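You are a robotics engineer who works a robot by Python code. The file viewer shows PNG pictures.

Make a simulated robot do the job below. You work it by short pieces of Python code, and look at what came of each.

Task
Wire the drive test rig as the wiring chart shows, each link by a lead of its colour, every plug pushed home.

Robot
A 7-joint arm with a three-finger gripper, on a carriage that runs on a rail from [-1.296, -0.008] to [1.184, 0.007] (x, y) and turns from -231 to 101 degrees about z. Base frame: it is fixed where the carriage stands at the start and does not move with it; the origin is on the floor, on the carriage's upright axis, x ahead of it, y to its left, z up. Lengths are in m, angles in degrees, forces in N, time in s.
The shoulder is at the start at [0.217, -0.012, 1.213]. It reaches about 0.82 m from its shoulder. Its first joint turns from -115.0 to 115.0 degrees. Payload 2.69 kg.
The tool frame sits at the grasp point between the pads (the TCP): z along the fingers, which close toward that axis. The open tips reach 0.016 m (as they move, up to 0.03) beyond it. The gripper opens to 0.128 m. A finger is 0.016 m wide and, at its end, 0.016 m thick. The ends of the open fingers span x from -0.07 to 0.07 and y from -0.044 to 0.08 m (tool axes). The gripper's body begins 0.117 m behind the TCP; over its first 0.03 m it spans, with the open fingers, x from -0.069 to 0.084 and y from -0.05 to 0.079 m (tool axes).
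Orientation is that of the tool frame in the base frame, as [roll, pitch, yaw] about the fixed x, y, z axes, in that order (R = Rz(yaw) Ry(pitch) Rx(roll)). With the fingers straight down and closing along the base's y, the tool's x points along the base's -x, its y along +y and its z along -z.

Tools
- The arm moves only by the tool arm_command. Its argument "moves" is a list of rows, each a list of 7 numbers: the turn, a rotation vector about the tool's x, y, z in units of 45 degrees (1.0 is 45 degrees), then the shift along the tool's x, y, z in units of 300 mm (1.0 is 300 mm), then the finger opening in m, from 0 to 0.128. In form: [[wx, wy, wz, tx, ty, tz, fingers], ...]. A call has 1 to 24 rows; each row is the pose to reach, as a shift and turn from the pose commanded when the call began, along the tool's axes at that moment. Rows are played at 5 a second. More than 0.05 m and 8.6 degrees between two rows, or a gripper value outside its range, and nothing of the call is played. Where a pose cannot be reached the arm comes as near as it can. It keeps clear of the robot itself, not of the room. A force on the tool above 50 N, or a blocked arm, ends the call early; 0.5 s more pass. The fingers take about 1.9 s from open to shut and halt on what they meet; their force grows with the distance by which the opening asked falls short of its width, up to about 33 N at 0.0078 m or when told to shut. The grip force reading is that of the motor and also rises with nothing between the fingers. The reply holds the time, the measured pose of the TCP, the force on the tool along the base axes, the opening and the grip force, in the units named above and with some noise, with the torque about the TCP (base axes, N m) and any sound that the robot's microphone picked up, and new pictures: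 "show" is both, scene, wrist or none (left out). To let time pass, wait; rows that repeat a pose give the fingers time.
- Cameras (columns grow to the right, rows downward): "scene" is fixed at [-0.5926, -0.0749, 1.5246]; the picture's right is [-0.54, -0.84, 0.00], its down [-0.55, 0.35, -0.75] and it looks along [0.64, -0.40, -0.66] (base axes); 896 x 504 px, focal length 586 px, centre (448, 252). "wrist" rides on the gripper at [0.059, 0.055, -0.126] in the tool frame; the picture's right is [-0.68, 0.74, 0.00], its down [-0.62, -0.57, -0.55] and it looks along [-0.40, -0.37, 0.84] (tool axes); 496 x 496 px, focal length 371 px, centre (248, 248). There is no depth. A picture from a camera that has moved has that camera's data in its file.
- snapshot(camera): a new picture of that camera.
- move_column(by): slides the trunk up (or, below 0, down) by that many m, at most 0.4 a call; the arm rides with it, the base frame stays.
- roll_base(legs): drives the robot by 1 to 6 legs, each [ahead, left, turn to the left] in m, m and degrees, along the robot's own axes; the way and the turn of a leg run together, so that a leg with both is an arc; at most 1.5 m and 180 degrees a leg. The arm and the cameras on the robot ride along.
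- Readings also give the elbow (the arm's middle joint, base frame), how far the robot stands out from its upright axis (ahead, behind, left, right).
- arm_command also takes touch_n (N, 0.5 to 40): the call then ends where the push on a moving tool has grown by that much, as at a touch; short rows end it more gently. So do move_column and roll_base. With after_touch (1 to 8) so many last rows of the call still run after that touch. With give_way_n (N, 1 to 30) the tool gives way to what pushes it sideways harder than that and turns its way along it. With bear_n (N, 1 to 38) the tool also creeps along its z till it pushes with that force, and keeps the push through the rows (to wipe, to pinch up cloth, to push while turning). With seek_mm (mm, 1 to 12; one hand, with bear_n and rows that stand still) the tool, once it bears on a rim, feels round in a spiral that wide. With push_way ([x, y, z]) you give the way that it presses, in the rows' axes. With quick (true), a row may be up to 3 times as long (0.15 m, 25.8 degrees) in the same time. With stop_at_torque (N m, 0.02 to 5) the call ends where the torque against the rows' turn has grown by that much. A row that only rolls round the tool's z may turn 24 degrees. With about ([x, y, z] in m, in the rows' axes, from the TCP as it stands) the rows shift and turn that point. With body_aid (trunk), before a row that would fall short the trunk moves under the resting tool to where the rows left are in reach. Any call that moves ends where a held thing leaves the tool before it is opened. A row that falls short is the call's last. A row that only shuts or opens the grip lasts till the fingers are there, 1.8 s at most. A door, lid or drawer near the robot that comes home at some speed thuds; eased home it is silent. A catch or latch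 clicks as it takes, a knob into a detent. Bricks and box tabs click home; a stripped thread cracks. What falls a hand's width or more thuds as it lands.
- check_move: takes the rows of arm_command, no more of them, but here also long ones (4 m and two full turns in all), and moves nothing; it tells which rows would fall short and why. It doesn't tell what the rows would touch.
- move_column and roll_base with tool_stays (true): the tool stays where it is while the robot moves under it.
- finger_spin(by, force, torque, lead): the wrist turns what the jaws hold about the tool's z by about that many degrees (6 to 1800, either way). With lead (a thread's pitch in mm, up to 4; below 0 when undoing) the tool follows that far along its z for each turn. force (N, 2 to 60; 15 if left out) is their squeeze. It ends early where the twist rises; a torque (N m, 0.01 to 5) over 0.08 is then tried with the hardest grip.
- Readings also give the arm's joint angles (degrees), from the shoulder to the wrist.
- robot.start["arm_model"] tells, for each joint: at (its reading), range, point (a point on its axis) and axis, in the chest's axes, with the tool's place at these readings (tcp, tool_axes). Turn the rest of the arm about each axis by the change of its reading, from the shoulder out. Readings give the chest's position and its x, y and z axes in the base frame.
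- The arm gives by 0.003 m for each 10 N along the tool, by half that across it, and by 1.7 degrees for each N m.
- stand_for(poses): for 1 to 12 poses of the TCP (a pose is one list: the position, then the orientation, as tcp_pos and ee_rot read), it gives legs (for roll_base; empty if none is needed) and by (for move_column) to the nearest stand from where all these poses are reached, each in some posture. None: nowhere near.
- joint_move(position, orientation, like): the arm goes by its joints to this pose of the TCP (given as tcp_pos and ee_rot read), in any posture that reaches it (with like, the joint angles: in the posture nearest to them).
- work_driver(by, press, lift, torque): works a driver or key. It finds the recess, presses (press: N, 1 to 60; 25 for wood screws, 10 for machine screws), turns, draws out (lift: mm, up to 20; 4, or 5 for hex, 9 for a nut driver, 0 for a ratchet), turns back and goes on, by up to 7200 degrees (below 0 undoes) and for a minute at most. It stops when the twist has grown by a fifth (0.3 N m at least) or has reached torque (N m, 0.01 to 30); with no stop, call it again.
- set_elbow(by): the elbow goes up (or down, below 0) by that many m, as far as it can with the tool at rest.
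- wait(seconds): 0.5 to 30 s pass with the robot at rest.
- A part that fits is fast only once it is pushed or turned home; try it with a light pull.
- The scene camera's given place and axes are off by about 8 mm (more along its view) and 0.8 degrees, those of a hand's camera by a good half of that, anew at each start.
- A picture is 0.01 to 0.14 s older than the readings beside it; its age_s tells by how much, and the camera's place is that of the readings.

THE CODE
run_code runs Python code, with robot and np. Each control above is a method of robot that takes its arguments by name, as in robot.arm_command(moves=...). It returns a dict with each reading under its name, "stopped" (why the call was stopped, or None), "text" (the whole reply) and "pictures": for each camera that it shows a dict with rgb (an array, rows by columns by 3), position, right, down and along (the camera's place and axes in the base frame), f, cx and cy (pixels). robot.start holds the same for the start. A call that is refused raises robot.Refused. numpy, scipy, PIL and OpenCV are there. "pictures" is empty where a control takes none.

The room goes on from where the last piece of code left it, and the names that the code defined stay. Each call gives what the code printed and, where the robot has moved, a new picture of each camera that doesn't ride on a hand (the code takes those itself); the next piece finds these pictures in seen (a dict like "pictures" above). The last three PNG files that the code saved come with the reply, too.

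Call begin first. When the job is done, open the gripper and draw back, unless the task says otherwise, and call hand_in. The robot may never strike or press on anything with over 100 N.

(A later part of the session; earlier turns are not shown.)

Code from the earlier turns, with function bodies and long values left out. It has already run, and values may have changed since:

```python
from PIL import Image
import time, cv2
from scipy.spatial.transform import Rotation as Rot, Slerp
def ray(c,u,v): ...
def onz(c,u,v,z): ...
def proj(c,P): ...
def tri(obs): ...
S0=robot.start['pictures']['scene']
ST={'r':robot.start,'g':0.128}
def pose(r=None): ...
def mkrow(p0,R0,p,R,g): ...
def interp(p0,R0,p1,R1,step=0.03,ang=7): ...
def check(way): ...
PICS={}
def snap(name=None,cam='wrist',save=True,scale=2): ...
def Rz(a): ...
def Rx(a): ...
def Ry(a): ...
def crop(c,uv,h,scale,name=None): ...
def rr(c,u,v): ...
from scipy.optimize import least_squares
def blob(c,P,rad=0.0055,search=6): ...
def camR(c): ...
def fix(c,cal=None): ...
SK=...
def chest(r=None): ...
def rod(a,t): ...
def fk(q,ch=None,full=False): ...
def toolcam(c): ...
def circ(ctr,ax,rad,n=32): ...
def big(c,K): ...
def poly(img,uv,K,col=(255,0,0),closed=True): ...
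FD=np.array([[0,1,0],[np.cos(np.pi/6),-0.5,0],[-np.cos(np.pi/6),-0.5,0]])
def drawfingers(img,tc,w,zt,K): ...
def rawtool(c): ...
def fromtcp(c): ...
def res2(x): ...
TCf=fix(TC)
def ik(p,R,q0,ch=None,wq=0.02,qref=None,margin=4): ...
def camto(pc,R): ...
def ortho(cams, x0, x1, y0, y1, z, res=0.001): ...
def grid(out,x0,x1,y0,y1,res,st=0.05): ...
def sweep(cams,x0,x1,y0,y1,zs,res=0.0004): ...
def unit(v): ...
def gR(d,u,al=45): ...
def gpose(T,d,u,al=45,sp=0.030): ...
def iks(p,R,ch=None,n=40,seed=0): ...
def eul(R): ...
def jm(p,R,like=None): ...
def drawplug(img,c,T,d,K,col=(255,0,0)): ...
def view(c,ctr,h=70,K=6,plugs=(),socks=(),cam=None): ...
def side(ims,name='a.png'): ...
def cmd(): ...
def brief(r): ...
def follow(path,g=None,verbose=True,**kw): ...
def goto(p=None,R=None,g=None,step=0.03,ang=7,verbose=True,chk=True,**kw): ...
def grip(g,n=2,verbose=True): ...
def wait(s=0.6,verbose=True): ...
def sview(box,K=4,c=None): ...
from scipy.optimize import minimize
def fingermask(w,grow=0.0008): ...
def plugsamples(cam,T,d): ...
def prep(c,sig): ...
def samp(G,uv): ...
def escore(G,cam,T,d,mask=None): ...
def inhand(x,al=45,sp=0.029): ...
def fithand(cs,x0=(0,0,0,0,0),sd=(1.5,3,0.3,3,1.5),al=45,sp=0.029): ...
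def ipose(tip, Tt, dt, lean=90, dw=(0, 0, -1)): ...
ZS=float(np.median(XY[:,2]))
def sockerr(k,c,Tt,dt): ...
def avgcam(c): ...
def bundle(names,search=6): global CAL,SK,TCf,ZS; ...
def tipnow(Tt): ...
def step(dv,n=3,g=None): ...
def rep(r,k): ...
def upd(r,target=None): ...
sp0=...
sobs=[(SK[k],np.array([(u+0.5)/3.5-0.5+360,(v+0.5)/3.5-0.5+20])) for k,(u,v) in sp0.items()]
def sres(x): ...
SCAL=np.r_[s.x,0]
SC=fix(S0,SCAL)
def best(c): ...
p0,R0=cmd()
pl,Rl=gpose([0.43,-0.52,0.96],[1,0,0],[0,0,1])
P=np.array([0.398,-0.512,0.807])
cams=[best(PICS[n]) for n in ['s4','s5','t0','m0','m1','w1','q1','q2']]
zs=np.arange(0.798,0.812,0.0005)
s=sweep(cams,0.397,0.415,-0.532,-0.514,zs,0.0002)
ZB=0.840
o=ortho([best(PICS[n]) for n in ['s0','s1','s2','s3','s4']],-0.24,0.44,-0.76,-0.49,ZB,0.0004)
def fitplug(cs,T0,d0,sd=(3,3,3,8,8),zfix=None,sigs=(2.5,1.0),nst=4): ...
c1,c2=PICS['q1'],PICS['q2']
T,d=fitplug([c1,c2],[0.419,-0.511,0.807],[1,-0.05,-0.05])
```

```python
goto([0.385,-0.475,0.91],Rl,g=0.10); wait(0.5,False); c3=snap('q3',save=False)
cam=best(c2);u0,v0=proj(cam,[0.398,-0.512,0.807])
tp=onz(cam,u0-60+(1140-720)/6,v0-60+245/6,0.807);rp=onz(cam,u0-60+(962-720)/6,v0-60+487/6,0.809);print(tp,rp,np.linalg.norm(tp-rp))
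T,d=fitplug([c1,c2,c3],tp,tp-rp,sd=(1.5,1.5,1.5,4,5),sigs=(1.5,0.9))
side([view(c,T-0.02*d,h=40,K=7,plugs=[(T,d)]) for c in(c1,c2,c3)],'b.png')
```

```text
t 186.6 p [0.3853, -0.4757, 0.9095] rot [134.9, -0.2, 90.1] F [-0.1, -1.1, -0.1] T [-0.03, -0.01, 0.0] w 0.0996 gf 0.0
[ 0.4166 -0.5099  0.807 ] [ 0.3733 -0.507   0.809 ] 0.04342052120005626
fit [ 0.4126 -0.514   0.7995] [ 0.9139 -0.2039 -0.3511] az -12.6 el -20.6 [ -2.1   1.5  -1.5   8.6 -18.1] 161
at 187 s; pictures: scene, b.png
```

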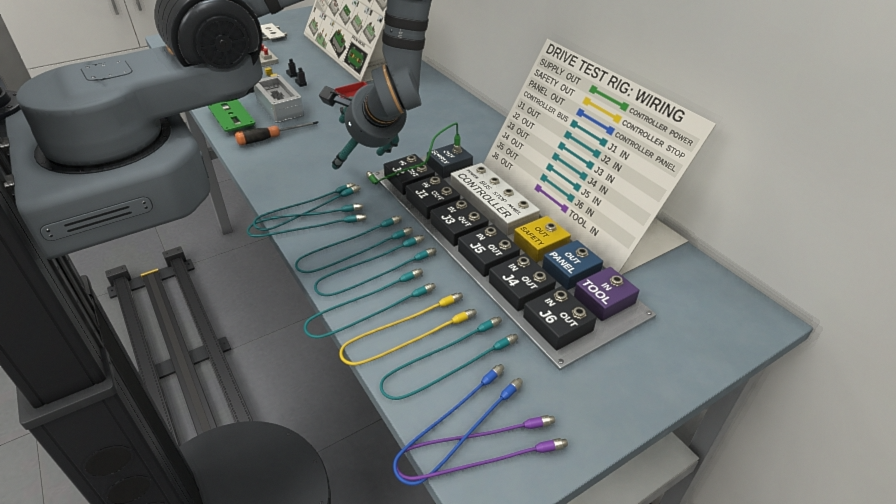

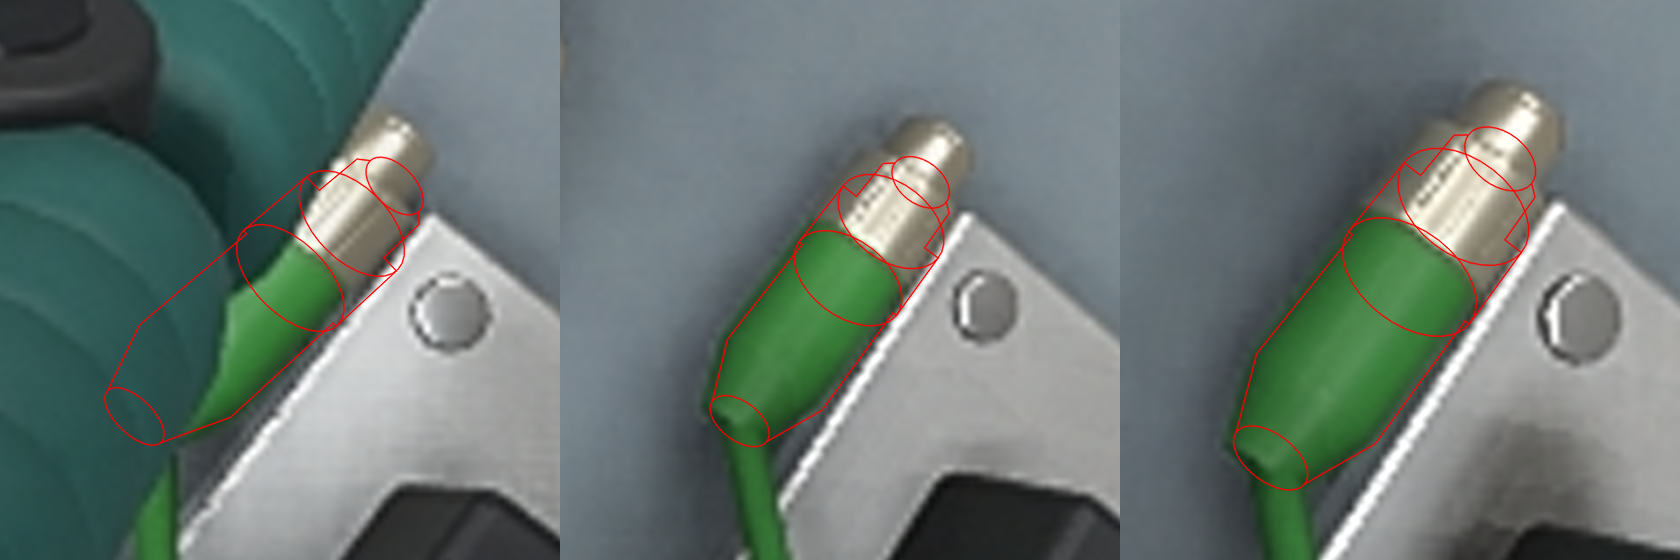

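```python
HUE={'green':(117,25),'teal':(184,16),'yellow':(50,12),'blue':(222,12),'purple':(280,20)}
COL={'c':'green'}
def prep(c,sig):
    rgb=np.ascontiguousarray(c['rgb'])
    lab=cv2.cvtColor(rgb,cv2.COLOR_RGB2LAB).astype(np.float32)*np.array([0.6,1.5,1.5],np.float32)
    lab=cv2.GaussianBlur(lab,(0,0),sig)
    g=np.concatenate([cv2.Sobel(lab,cv2.CV_32F,1,0)/8,cv2.Sobel(lab,cv2.CV_32F,0,1)/8],2)*sig
    hsv=cv2.cvtColor(rgb.astype(np.float32)/255,cv2.COLOR_RGB2HSV);h0,hw=HUE[COL['c']]
    dh=np.abs((hsv[...,0]-h0+180)%360-180)
    body=np.clip(2-dh/hw,0,1)*np.clip((hsv[...,1]-0.22)/0.3,0,1)*np.clip((hsv[...,2]-0.03)/0.05,0,1)
    f=rgb.astype(np.float32); warm=(f[...,0]-f[...,2])/(f.max(2)+10)
    metal=np.clip((warm-0.0)/0.12,0,1)*np.clip((0.55-hsv[...,1])/0.15,0,1)
    m=cv2.GaussianBlur(np.stack([body,metal],2).astype(np.float32),(0,0),sig)
    g2=np.concatenate([cv2.Sobel(m,cv2.CV_32F,1,0)/8,cv2.Sobel(m,cv2.CV_32F,0,1)/8],2)*sig*2.5
    return np.concatenate([g,g2],2)
_S=[]
for sg in(1,-1):
    for s0,s1,r0,r1,k,cb,cm in[(0.002,0.007,0.0052,0.0052,4,0,1),(0.0085,0.0185,0.00725,0.00725,8,0,1),(0.0195,0.036,0.00675,0.00675,12,1,0),(0.037,0.044,0.00657,0.004,5,1,0)]:
        for t in np.linspace(0,1,k): _S.append((s0+(s1-s0)*t,sg*(r0+(r1-r0)*t),-(s1-s0),sg*(r1-r0),sg,cb,cm))
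_S=np.array(_S)
def plugsamples(cam,T,d):
    C=cam['position']; v=T-0.02*d-C; v=v/np.linalg.norm(v)
    n=np.array([d[1]*v[2]-d[2]*v[1],d[2]*v[0]-d[0]*v[2],d[0]*v[1]-d[1]*v[0]]);n/=np.linalg.norm(n)
    b=-(v-d*(v@d));b/=np.linalg.norm(b); back=v@d>0
    P=[T-_S[:,:1]*d+_S[:,1:2]*n];Tn=[_S[:,2:3]*d+_S[:,3:4]*n];In=[-_S[:,4:5]*n];W=[np.c_[np.ones(len(_S)),_S[:,5],_S[:,6]]]
    for s,r,k,wt,ins,cb,cm in[(0.019,0.0069 if back else 0.00725,12,1,-1,1,-0.3),(0.008,0.00725,10,0.6,-1,0,0),(0.0005,0.0046,8,1.3,-1,0,1.3),(0.0445,0.0038,5,0.4,1,0,0)]:
        a=np.linspace(-1.25,1.25,k)[:,None]
        bb=b if not((s<0.001 and not back) or (s>0.04 and back)) else -b
        P.append(T-s*d+r*(np.cos(a)*bb+np.sin(a)*n));Tn.append(-np.sin(a)*bb+np.cos(a)*n);In.append(np.tile(ins*d,(k,1)));W.append(np.tile([wt,cb,cm],(k,1)))
    P=np.vstack(P);Tn=np.vstack(Tn);In=np.vstack(In);Tn/=np.linalg.norm(Tn,axis=1)[:,None];N=len(P)
    U=proj(cam,np.vstack([P,P+Tn*1e-4,P+In*1e-4]));uv=U[:N];t2=U[N:2*N]-uv;t2/=np.linalg.norm(t2,axis=1)[:,None]+1e-12
    nn=np.stack([t2[:,1],-t2[:,0]],1); nn*=np.sign(np.sum(nn*(U[2*N:]-uv),1))[:,None]
    return uv,nn,np.vstack(W)
def escore(G,cam,T,d,mask=None):
    uv,n,W=plugsamples(cam,np.asarray(T),np.asarray(d)); g=samp(G,uv)
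    gn=np.linalg.norm(g[:,:3]*n[:,:1]+g[:,3:6]*n[:,1:],axis=1); gt=np.linalg.norm(g[:,:3]*n[:,1:]-g[:,3:6]*n[:,:1],axis=1)
    e=np.maximum(gn-0.7*gt,0); s=1.6*e/(e+6)*W[:,0]
    s=s+1.6*(W[:,1]*(g[:,6]*n[:,0]+g[:,8]*n[:,1])+W[:,2]*(g[:,7]*n[:,0]+g[:,9]*n[:,1]))
    H,Wd=G.shape[:2]
    vis=((uv[:,0]>1)&(uv[:,1]>1)&(uv[:,0]<Wd-2)&(uv[:,1]<H-2)).astype(float)
    if mask is not None: vis=vis*(1-samp(mask,uv)[:,0])
    return np.sum(vis*s+(1-vis)*0.9*W[:,0])
t0=time.time()
T,d=fitplug([c1,c2,c3],tp,tp-rp,sd=(2,2,2,6,6),sigs=(2,0.9)); print(time.time()-t0)
side([view(c,T-0.02*d,h=40,K=7,plugs=[(T,d)]) for c in(c1,c2,c3)],'b.png')
for n in['p5','p6','p7','p9']: print(n,fithand([PICS[n]]))
```

```text
fit [ 0.4162 -0.5104  0.8067] [ 0.9983 -0.0574 -0.0109] az -3.3 el -0.6 [-0.4  0.7 -1.  -0.5  2. ] 135
5.277974843978882
p5 (array([-1.3748,  0.0975,  0.0938,  0.1903, -0.0191]), np.float64(113.00876283565792))
p6 (array([-1.4903,  0.1162,  0.1049,  0.5164, -0.1044]), np.float64(116.27587016491199))
p7 (array([-1.637 , -0.0602,  0.0858,  0.9229, -0.3865]), np.float64(114.07843342332689))
p9 (array([-1.6695, -0.0206,  0.1267,  1.388 ,  0.0577]), np.float64(114.20043923367173))
at 187 s; pictures: b.png
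```

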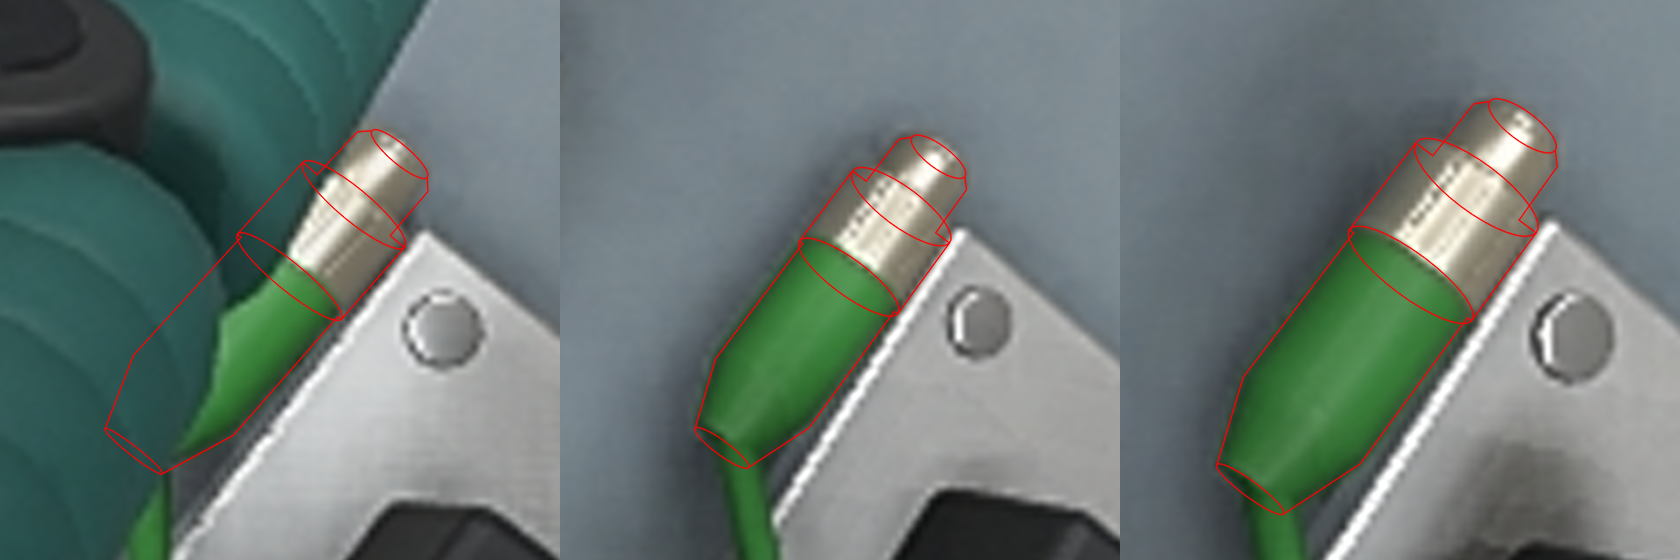

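```python
ZT=0.800;ZP=0.806;ZB=0.8425
BOX=[]
def yrow(x,front): return (np.interp(x,[SK['J6O'][0],SK['J2I'][0]],[SK['J6O'][1],SK['J2I'][1]]) if front else np.interp(x,[SK['TOOL'][0],SK['SUPPLY'][0]],[SK['TOOL'][1],SK['SUPPLY'][1]]))
for j in '123456':
    xc=(SK['J%sI'%j][0]+SK['J%sO'%j][0])/2;y=yrow(xc,1);BOX.append(('J'+j,[xc-0.0425,y-0.018,0.7],[xc+0.0425,y+0.060,ZB]))
for k in['SUPPLY','SAFETY','PANEL','TOOL']:
    xc,y=SK[k][:2];BOX.append((k+'box',[xc-0.0345,y-0.017,0.7],[xc+0.0345,y+0.060,ZB]))
BOX.append(('ctrl',[0.079,-0.713,0.7],[0.277,-0.636,ZB]))
BOX.append(('plate',[0.1,-0.73,0.7],[0.411,-0.5175,ZP]));BOX.append(('plate',[-0.216,-0.73,0.7],[0.1,-0.519,ZP]))
BOX.append(('table',[-0.38,-0.92,0.76],[1.5,-0.257,ZT]))
PLUGGED={'SUPPLY':'green'}
CAB={}   # name -> polyline points
def sdf(P,skip=()):
    ds=[];nm=[]
    for n,lo,hi in BOX:
        q=np.maximum(np.array(lo)-P,P-np.array(hi)); ds.append(np.linalg.norm(np.maximum(q,0),axis=1)+np.minimum(q.max(1),0));nm.append(n)
    for k in SK:
        if k in skip: continue
        top,rad=(ZS+0.0365,0.0073) if k in PLUGGED else (ZS,0.009)
        q=np.c_[np.linalg.norm(P[:,:2]-SK[k][:2],axis=1)-rad,P[:,2]-top]; ds.append(np.linalg.norm(np.maximum(q,0),axis=1)+np.minimum(q.max(1),0));nm.append('sk'+k)
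    dch=(P-np.array([0,-0.726,0.80]))@unit([0,0.835,0.55]); dx=np.maximum(np.maximum(-0.125-P[:,0],P[:,0]-0.32),P[:,2]-1.07)
    ds.append(np.where(dx>0,np.hypot(np.maximum(dch,0),dx),dch));nm.append('chart')
    ds.append(P[:,1]+0.92);nm.append('wall')
    return np.array(ds),nm
def handpts(w):
    P=[];Rr=[];L=[];r=w/2+0.008;zt=np.interp(w,[0,0.02,0.05,0.09,0.128],[0.026,0.028,0.030,0.027,0.016])
    for i,dv in enumerate(FD):
        nm='ABC'[i];ez=np.array([0,0,1.]);tv=np.cross(ez,dv)
        for q in circ(dv*r+ez*(zt-0.0023),ez,0.0057,16): P.append(q);Rr.append(0.0023);L.append(nm+'tip')
        for z in np.arange(zt-0.008,zt-0.082,-0.005): P.append(dv*r+ez*z);Rr.append(0.008 if z>zt-0.035 else 0.009);L.append(nm+'f')
        for z,off in[(zt-0.037,0.007),(zt-0.08,0.010)]:
            for t in(-0.005,0.005): P.append(dv*(r+off)+ez*z+tv*t);Rr.append(0.008);L.append(nm+'kn')
        for t in np.linspace(0,1,7): P.append((dv*(r+0.006)+ez*(zt-0.083))*(1-t)+t*(dv*0.035+ez*-0.115));Rr.append(0.0105);L.append(nm+'prox')
    for z in(-0.127,-0.15,-0.172):
        for q in circ([0,0,z],[0,0,1],0.042,14): P.append(q);Rr.append(0.011);L.append('body')
    P+= [[0.064,0.059,-0.134],[0.05,0.046,-0.15],[-0.046,0.04,-0.145],[0,0,-0.2],[0,0,-0.24],[0,0,-0.28]];Rr+=[0.023,0.015,0.026,0.04,0.06,0.075];L+=['cam','cam','box2','wr','wr','wr']
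    return np.array(P),np.array(Rr),L
def clear(p,R,w,skip=(),top=3,cables=True):
    P,Rr,L=handpts(w);Pw=p+P@R.T;D,nm=sdf(Pw,skip);D=D-Rr
    out=[(round(D[j].min()*1000,1),nm[j],L[D[j].argmin()]) for j in range(len(nm))]
    if cables:
        for k,C in CAB.items():
            dd=np.linalg.norm(Pw[:,None]-C[None],axis=2).min(1)-Rr-0.0023; out.append((round(dd.min()*1000,1),'cab_'+k,L[dd.argmin()]))
    return [(float(a),b,c) for a,b,c in sorted(out)[:top]]
def upvec(d,roll):
    d=unit(d);u=unit(np.array([0,0,1.])-d*d[2]); return rod(d,np.radians(roll))@u
for al in(40,45,50,55):
    for roll in(0,-10,-15,-20):
        u=upvec(d,roll);p,R=gpose(T,d,u,al,0.029)
        print(al,roll,u.round(2),clear(p,R,0.018),clear(p+u*0.005,R,0.028))
```

```text
40 0 [ 0.01 -0.    1.  ] [(-6.4, 'J2', 'Ckn'), (-5.8, 'plate', 'Ctip'), (0.2, 'table', 'Btip')] [(-10.7, 'J2', 'Ckn'), (-3.2, 'plate', 'Ctip'), (2.8, 'table', 'Btip')]
40 -10 [0.02 0.17 0.98] [(-3.4, 'plate', 'Ctip'), (-2.5, 'table', 'Btip'), (-2.1, 'J2', 'Ckn')] [(-5.9, 'J2', 'Ckn'), (-0.7, 'table', 'Btip'), (-0.0, 'plate', 'Ctip')]
40 -15 [0.03 0.26 0.97] [(-3.8, 'table', 'Btip'), (-2.1, 'plate', 'Ctip'), (0.2, 'J2', 'Ckn')] [(-3.2, 'J2', 'Ckn'), (-2.4, 'table', 'Btip'), (1.5, 'plate', 'Ctip')]
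40 -20 [0.03 0.34 0.94] [(-5.0, 'table', 'Btip'), (-0.9, 'plate', 'Ctip'), (1.8, 'J2', 'Ctip')] [(-4.0, 'table', 'Btip'), (-1.5, 'J2', 'Ctip'), (3.0, 'plate', 'Ctip')]
45 0 [ 0.01 -0.    1.  ] [(-6.5, 'J2', 'Ckn'), (-5.5, 'plate', 'Ctip'), (0.5, 'table', 'Btip')] [(-10.8, 'J2', 'Ckn'), (-2.8, 'plate', 'Ctip'), (3.2, 'table', 'Btip')]
45 -10 [0.02 0.17 0.98] [(-3.1, 'plate', 'Ctip'), (-2.2, 'table', 'Btip'), (-1.9, 'J2', 'Ckn')] [(-5.6, 'J2', 'Ckn'), (-0.3, 'table', 'Btip'), (0.4, 'plate', 'Ctip')]
45 -15 [0.03 0.26 0.97] [(-3.5, 'table', 'Btip'), (-1.9, 'plate', 'Ctip'), (0.7, 'J2', 'Ckn')] [(-2.7, 'J2', 'Ckn'), (-2.0, 'table', 'Btip'), (1.9, 'plate', 'Ctip')]
45 -20 [0.03 0.34 0.94] [(-4.8, 'table', 'Btip'), (-0.7, 'plate', 'Ctip'), (1.8, 'J2', 'Ctip')] [(-3.7, 'table', 'Btip'), (-1.4, 'J2', 'Ctip'), (3.3, 'plate', 'Ctip')]
50 0 [ 0.01 -0.    1.  ] [(-6.6, 'J2', 'Ckn'), (-5.2, 'plate', 'Ctip'), (0.8, 'table', 'Btip')] [(-10.9, 'J2', 'Ckn'), (-2.4, 'plate', 'Ctip'), (3.6, 'table', 'Btip')]
50 -10 [0.02 0.17 0.98] [(-2.8, 'plate', 'Ctip'), (-1.9, 'table', 'Btip'), (-1.7, 'J2', 'Ckn')] [(-5.3, 'J2', 'Ckn'), (0.2, 'table', 'Btip'), (0.8, 'plate', 'Ctip')]
50 -15 [0.03 0.26 0.97] [(-3.2, 'table', 'Btip'), (-1.5, 'plate', 'Ctip'), (1.1, 'J2', 'Ckn')] [(-2.3, 'J2', 'Ckn'), (-1.5, 'table', 'Btip'), (2.3, 'plate', 'Ctip')]
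50 -20 [0.03 0.34 0.94] [(-4.5, 'table', 'Btip'), (-0.5, 'plate', 'Ctip'), (1.8, 'J2', 'Ctip')] [(-3.3, 'table', 'Btip'), (-1.3, 'J2', 'Ctip'), (3.7, 'plate', 'Ctip')]
55 0 [ 0.01 -0.    1.  ] [(-6.8, 'J2', 'Ckn'), (-4.8, 'plate', 'Ctip'), (1.2, 'table', 'Btip')] [(-11.0, 'J2', 'Ckn'), (-1.8, 'plate', 'Ctip'), (4.2, 'table', 'Btip')]
55 -10 [0.02 0.17 0.98] [(-2.4, 'plate', 'Ctip'), (-1.5, 'J2', 'Ckn'), (-1.5, 'table', 'Btip')] [(-5.1, 'J2', 'Ckn'), (0.7, 'table', 'Btip'), (1.3, 'plate', 'Ctip')]
55 -15 [0.03 0.26 0.97] [(-2.8, 'table', 'Btip'), (-1.2, 'plate', 'Ctip'), (1.4, 'J2', 'Ctip')] [(-2.0, 'J2', 'Ctip'), (-1.1, 'table', 'Btip'), (2.8, 'plate', 'Ctip')]
55 -20 [0.03 0.34 0.94] [(-4.2, 'table', 'Btip'), (-0.2, 'plate', 'Ctip'), (1.8, 'J2', 'Ctip')] [(-2.9, 'table', 'Btip'), (-1.2, 'J2', 'Ctip'), (4.1, 'plate', 'Ctip')]
at 187 s; pictures: none, as the robot has not moved
```

```python
u=upvec(d,-13);pg,Rg=gpose(T,d,u,47,0.029); AL=47
off=np.array([0,0.002,0])
print(clear(pg+u*0.0045+off,Rg,0.026))
Tt,dt=inhand([-2,0,0,0,0],AL)
p2,R2=ipose(SK['POWER']+[0,0,0.02],Tt,dt,90)
print(check([(pg+u*0.04,Rg),(pg,Rg),(pg+[0,0,0.08],Rg),(p2+[0.02,0.08,0.04],R2),(p2,R2)]))
goto(pg+u*0.035+off,Rg,g=0.026)
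r=goto(pg+u*0.005+off,Rg,step=0.004,touch_n=2.5)
c=snap('q4',save=False)
side([view(c,T-0.02*d,h=50,K=7,plugs=[(T,d)]),sview((330,110,470,250),5)])
```

```text
[(-1.0, 'table', 'Btip'), (-0.9, 'J2', 'Ckn'), (1.2, 'plate', 'Ctip')]
every row is in reach
t 188.1 p [0.3734, -0.5024, 0.8705] rot [137.3, 15.9, 86.4] F [-5.3, -14.8, 18.0] T [-0.92, 0.14, -0.2] w 0.0402 gf 7.6
t 190.5 p [0.3765, -0.4975, 0.8386] rot [137.5, 13.1, 86.6] F [-0.2, -1.1, 0.8] T [0.02, 0.02, -0.01] w 0.0257 gf 0.1
   >> stopped in row 8: the force on the tool changed by as much as was asked; the commanded pose now lies on the row's line, as far along as the tool got
at 191 s; pictures: scene, a.png
```

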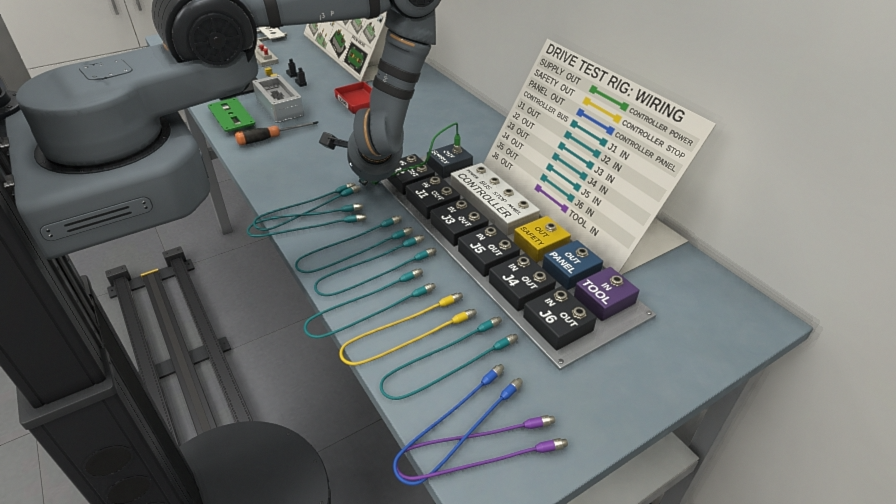

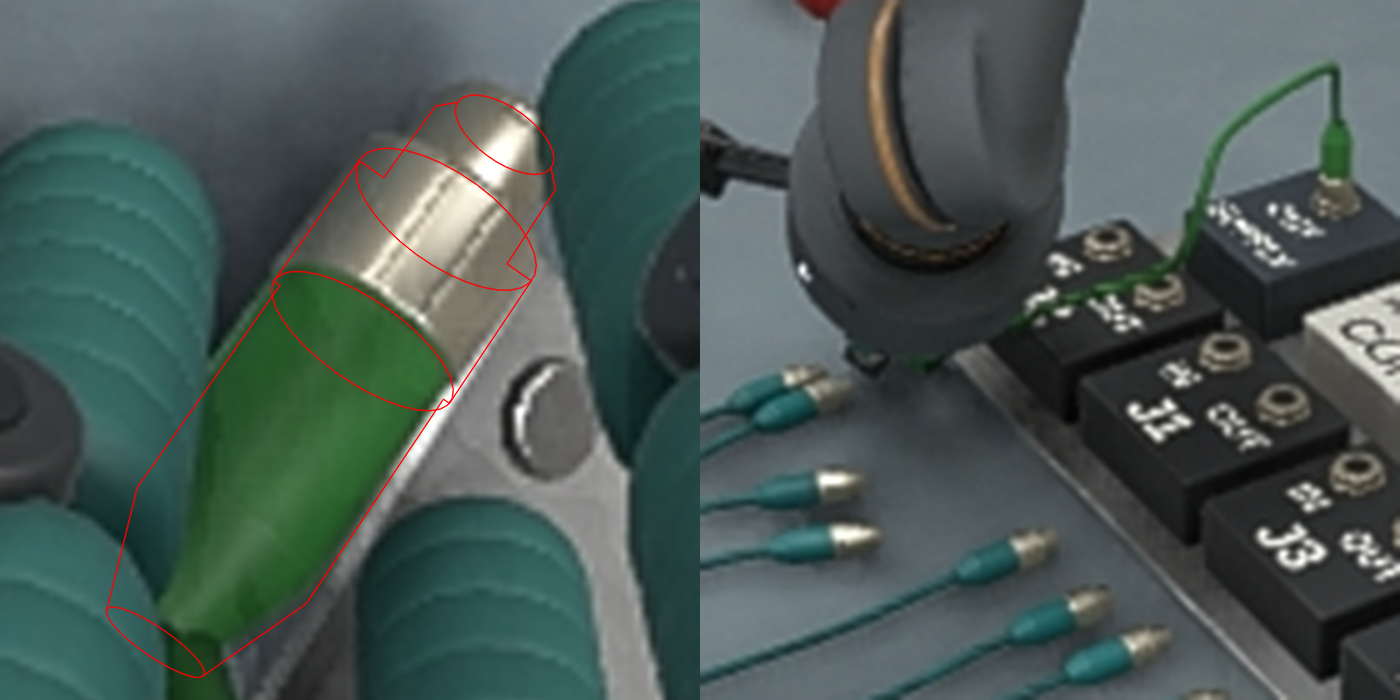

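```python
def rel(pg,Rg,d,u):
    p=pose()[0]-pg; return (np.array([p@u,p@d,p@np.cross(u,d)])*1000).round(1)
print(rel(pg,Rg,d,u))
grip(0.021,1)
r=goto(pg+u*0.0005,Rg,step=0.0015,touch_n=3); print(rel(pg,Rg,d,u))
r=step(-u*0.001,3); brief(r); print(rel(pg,Rg,d,u))
grip(0.014,1); r=grip(0.009,1); print(rel(pg,Rg,d,u))
p0,_=cmd(); goto(p0+u*0.03,step=0.006)
c=snap('q5',save=False); x,sc=fithand([c],[-2,0,0,0,0],al=AL);print(x,sc); Tt,dt=inhand(x,AL)
side([view(c,Tt-0.02*dt,h=50,K=7,plugs=[(Tt,dt)],cam=TCf),sview((330,110,470,250),5)])
```

```text
[ 8.9 -0.9  3.3]
t 191.1 p [0.3765, -0.4974, 0.8386] rot [137.5, 13.1, 86.6] F [0.16, -0.14, 0.36] T [-0.02, 0.03, -0.01] w 0.0204 gf 0.2
t 192.4 p [0.3769, -0.4994, 0.8374] rot [137.5, 13.1, 86.6] F [-0.3, 0.8, 0.4] T [-0.03, 0.03, -0.01] w 0.0204 gf 0.0
   >> stopped in row 4: the force on the tool changed by as much as was asked; the commanded pose now lies on the row's line, as far along as the tool got
[ 7.3 -0.4  1.7]
t 193.1 p [0.3768, -0.4995, 0.8372] rot [137.4, 13.2, 86.7] F [0.11, 0.18, 2.85] T [-0.05, -0.03, 0.06] w 0.0204 gf 0.1
[ 7.1 -0.5  1.7]
t 193.8 p [0.3771, -0.4993, 0.836] rot [137.8, 13.2, 86.6] F [0.11, -0.56, 2.62] T [-0.13, 0.0, -0.01] w 0.0161 gf 8.0
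t 199.0 p [0.3769, -0.4993, 0.8358] rot [137.5, 13.2, 86.9] F [-0.89, -1.64, 3.25] T [-0.1, -0.01, -0.03] w 0.0151 gf 19.7
[ 5.8 -0.4  2.2]
t 200.6 p [0.3786, -0.4935, 0.8642] rot [137.7, 13.0, 86.9] F [-0.2, 1.2, -0.4] T [0.04, -0.01, -0.05] w 0.0151 gf 19.7
[-4.7923  0.6803  0.2373  0.3371  0.4467] 99.562565420752
at 203 s; pictures: scene, a.png
```

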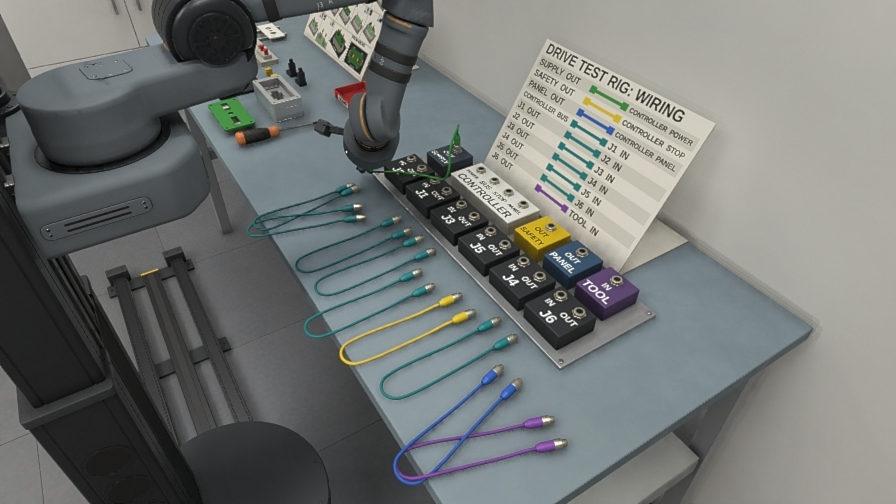

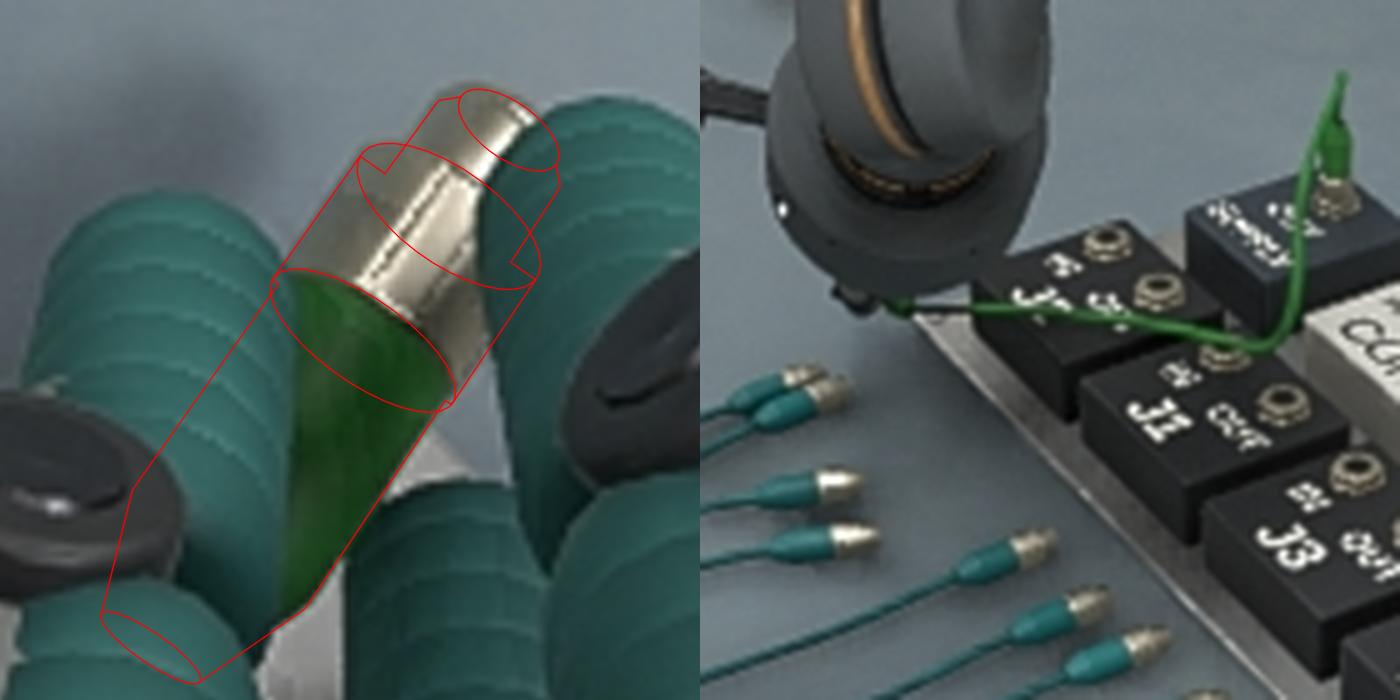

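```python
def pathclear(p1,R1,w,skip=(),p0=None,R0=None,cables=True):
    if p0 is None: p0,R0=cmd()
    return min((clear(p,R,w,skip,1,cables)[0] for p,R in interp(p0,R0,np.array(p1),R1,0.01,4)))
def holdpose(T,d,u,Tt,dt):
    d=unit(d);u=np.array(u,float);u=unit(u-d*(u@d))
    ut=unit(np.array([0,0,-1.])-dt*(-dt[2]))
    R=np.stack([d,u,np.cross(d,u)],1)@np.stack([dt,ut,np.cross(dt,ut)],1).T
    return np.array(T)-R@Tt,R
Tn=np.array([0.475,-0.52,0.8072]);dn=unit([1,0.1,0]);un=np.array([0,0,1.])
ph,Rh=holdpose(Tn,dn,un,Tt,dt)
print(pathclear(ph+[0,0,0.025],Rh,0.016),clear(ph,Rh,0.021))
goto(ph+[0,0,0.025],Rh,step=0.015)
r=goto(ph+[0,0,-0.003],Rh,step=0.003,touch_n=2.5)
print(tipnow(Tt))
c=snap('q6',save=False)
grip(0.0205,1)
pg,Rg=gpose(Tn,dn,un,45,0.029);AL=45
r=goto(pg+[0,0,-0.003],Rg,step=0.002,touch_n=3); print(rel(pg,Rg,dn,un))
c2=snap('q7',save=False)
Tt0,dt0=inhand([0,0,0,0,0],45)
side([view(c,Tt-0.02*dt,h=50,K=7,plugs=[(Tt,dt)],cam=TCf),view(c2,Tt0-0.02*dt0,h=50,K=7,plugs=[(Tt0,dt0)],cam=TCf)])
```

```text
(11.4, 'J2', 'Cf') [(4.7, 'table', 'Ctip'), (11.4, 'J2', 'Ckn'), (18.0, 'plate', 'Ckn')]
t 206.3 p [0.4333, -0.5249, 0.8613] rot [137.5, -0.2, 95.5] F [0.1, -0.3, 0.2] T [0.02, -0.01, 0.0] w 0.0151 gf 19.5
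t 209.0 p [0.4347, -0.5248, 0.8366] rot [137.3, -0.2, 95.6] F [-1.1, -0.2, 0.4] T [0.0, -0.01, 0.01] w 0.0151 gf 18.9
   >> stopped in row 10: the force on the tool changed by as much as was asked; the commanded pose now lies on the row's line, as far along as the tool got
[ 0.4748 -0.5203  0.8077]
t 209.8 p [0.4347, -0.5248, 0.8366] rot [137.5, -0.3, 95.4] F [-0.12, 0.19, 0.48] T [0.02, -0.02, 0.0] w 0.0198 gf 0.1
t 211.1 p [0.435, -0.5241, 0.8321] rot [136.2, -0.5, 95.5] F [-0.4, 0.6, 0.1] T [0.03, -0.03, 0.0] w 0.0201 gf 0.1
   >> stopped in row 4: the force on the tool changed by as much as was asked; the commanded pose now lies on the row's line, as far along as the tool got
[ 1.2  0.5 -0.1]
at 211 s; pictures: scene, a.png
```

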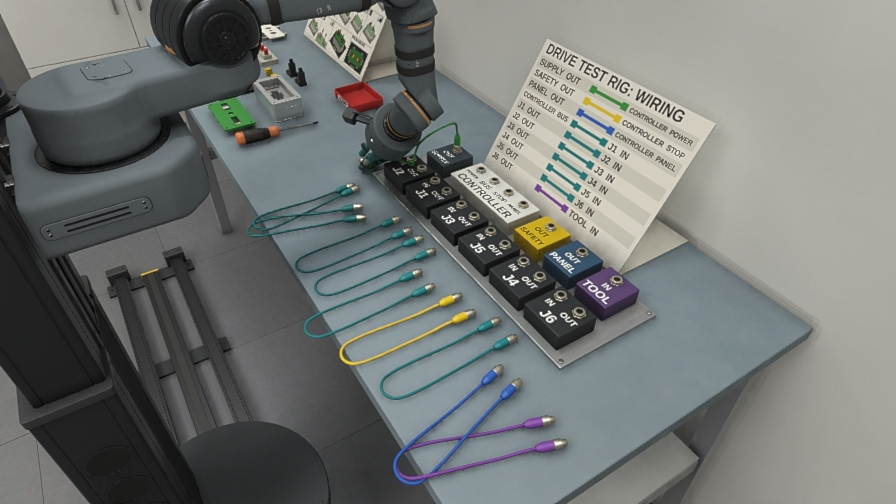

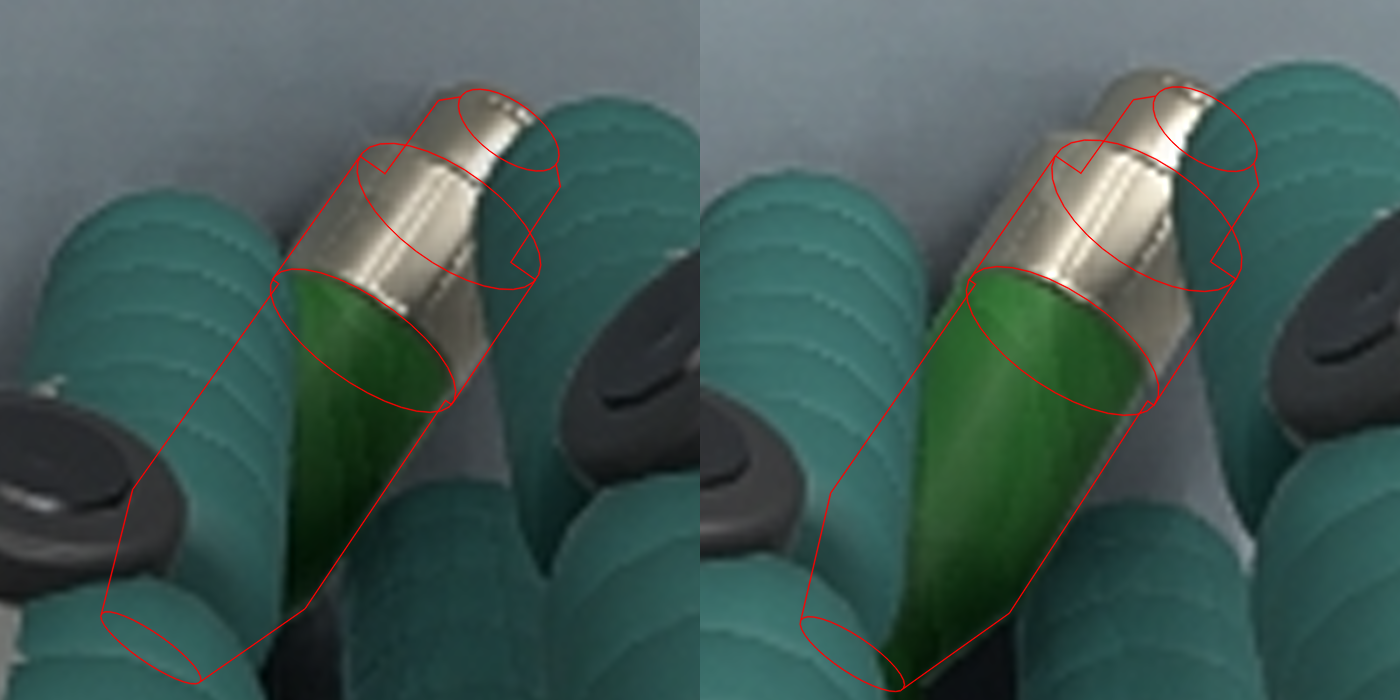

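```python
def closeon(u,pre=0.0015):
    r=step(-np.array(u)*pre,2)
    grip(0.015,1,False); r=grip(0.009,1); return r
def handfit(name,x0=(-0.5,0,0,0,0),show=True,sd=(1.5,3,0.3,3,1.5)):
    global Tt,dt,XH
    c=snap(name,save=False); XH,sc=fithand([c],x0,sd=sd,al=AL,sp=SP); Tt,dt=inhand(XH,AL,SP); print('inhand',XH.round(2),round(sc),'w',c['width'])
    return view(c,Tt-0.02*dt,h=45,K=6,plugs=[(Tt,dt)],cam=TCf)
SP=0.029
closeon(un)
p0,R0=cmd(); goto(p0+[-0.02,0,0.07],step=0.012)
v=handfit('q8')
p2,R2=ipose(SK['POWER']+[0,0,0.02],Tt,dt,90)
pm=p2+[0.05,0.10,0.05]
print(check([(pm,R2),(p2,R2)]),pathclear(pm,R2,0.017),pathclear(p2,R2,0.017,p0=pm,R0=R2))
p0,R0=cmd(); path=interp(p0,R0,pm,R2,0.012,5); n=len(path); ss=[]
for a,b in[(0,n//3),(n//3,2*n//3),(2*n//3,n)]:
    follow(path[a:b]); wait(0.5,False); ss.append(sview((330,60,530,260),3))
side(ss,'b.png'); v2=handfit('q9',XH); side([v,v2])
```

```text
t 217.4 p [0.4351, -0.523, 0.8311] rot [135.8, -0.3, 95.5] F [0.44, -1.19, 3.0] T [-0.07, -0.04, 0.01] w 0.0166 gf 25.5
t 219.4 p [0.415, -0.5248, 0.9009] rot [135.9, -0.4, 95.4] F [0.2, 0.4, -0.5] T [-0.01, 0.0, -0.01] w 0.0166 gf 25.4
inhand [-1.12  1.03  0.08  0.63  2.27] 108 w 0.0166
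every row is in reach (37.3, 'J2', 'Btip') (28.5, 'skPOWER', 'Atip')
t 223.7 p [0.3811, -0.5371, 0.9192] rot [160.8, 15.0, 118.0] F [0.0, 0.0, 0.4] T [0.02, -0.02, 0.0] w 0.0166 gf 24.6
t 226.5 p [0.3387, -0.5546, 0.9388] rot [-164.4, 17.2, 150.4] F [-0.2, 0.1, -0.5] T [0.0, 0.0, -0.04] w 0.0166 gf 24.7
t 229.3 p [0.3006, -0.5705, 0.961] rot [-134.2, 2.2, 177.8] F [0.7, -0.8, 0.3] T [-0.03, -0.02, 0.02] w 0.0166 gf 25.0
inhand [-1.21  0.92  0.06  2.04  3.25] 117 w 0.0166
at 231 s; pictures: scene, b.png, a.png
```

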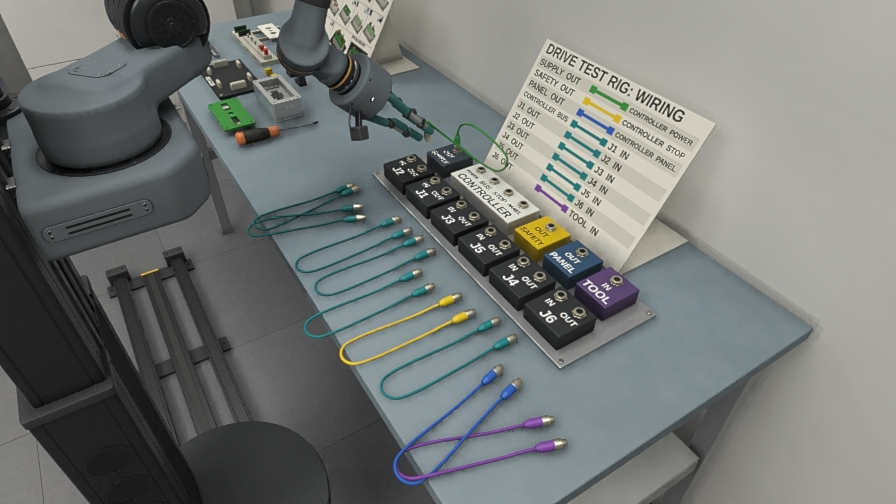

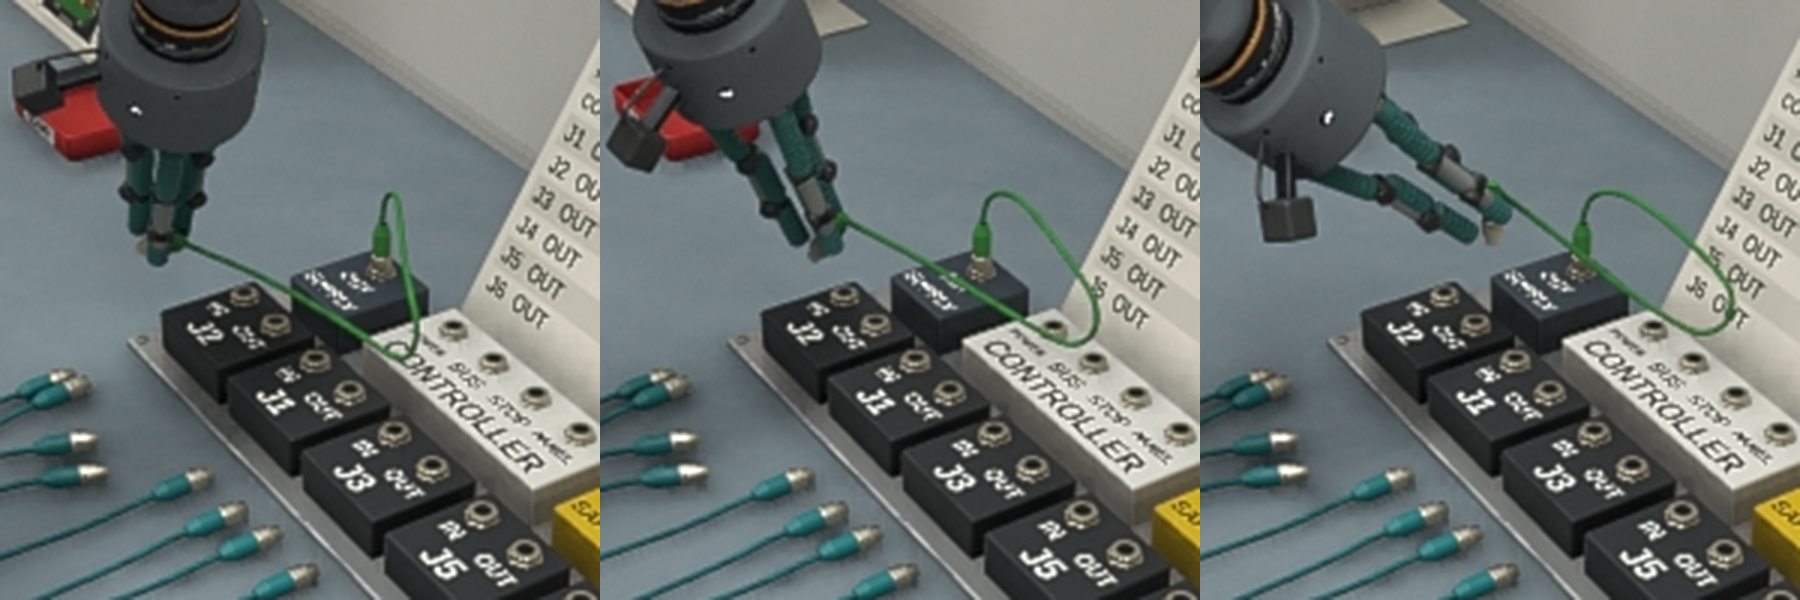

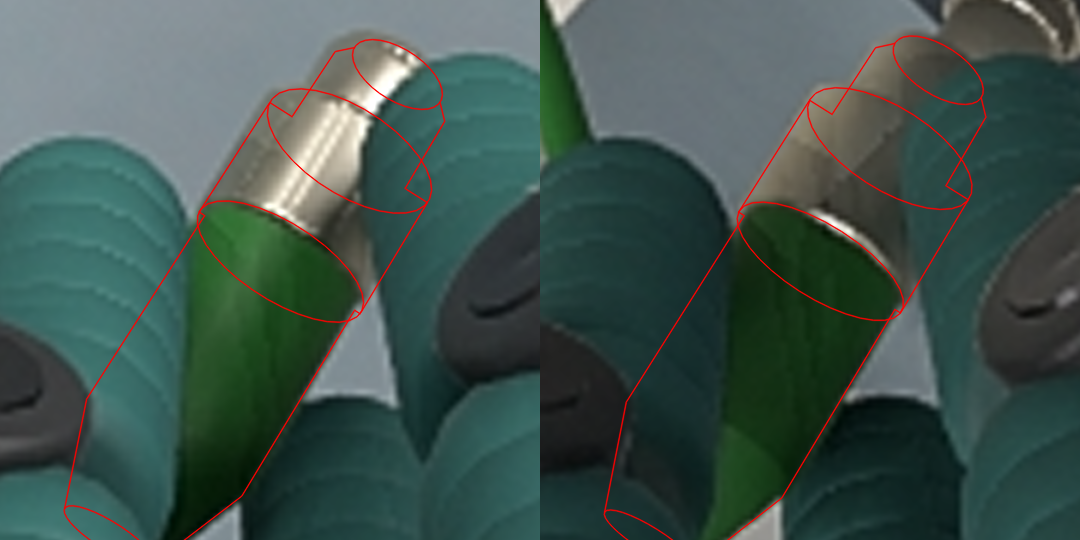

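```python
p2,R2=ipose(SK['POWER']+[0,0,0.02],Tt,dt,90)
goto(p2+[0.02,0.04,0.02],R2,step=0.012); wait(0.5,False); s1=sview((380,70,580,270),4)
goto(p2,R2,step=0.012); wait(0.5,False); s2=sview((380,70,580,270),4)
side([s1,s2],'b.png')
v=handfit('q10',XH); print(sockerr('POWER',PICS['q10'],Tt,dt))
side([Image.fromarray(big(PICS['q10'],2)),v])
```

```text
t 234.9 p [0.2707, -0.6298, 0.93] rot [-132.9, 3.2, 176.8] F [0.4, 0.8, 0.4] T [0.0, 0.0, -0.01] w 0.0166 gf 24.8
t 237.2 p [0.2493, -0.6718, 0.908] rot [-132.9, 3.3, 176.8] F [0.2, -0.3, -0.8] T [0.04, -0.04, 0.01] w 0.0166 gf 24.9
inhand [-0.96  0.85  0.02  3.7   3.85] 100 w 0.0166
(array([-0.0009,  0.0011,  0.    ]), array([ 0.0002, -0.0007,  0.0182]), array([-0.0102,  0.0295, -0.9995]))
at 239 s; pictures: scene, b.png, a.png
```

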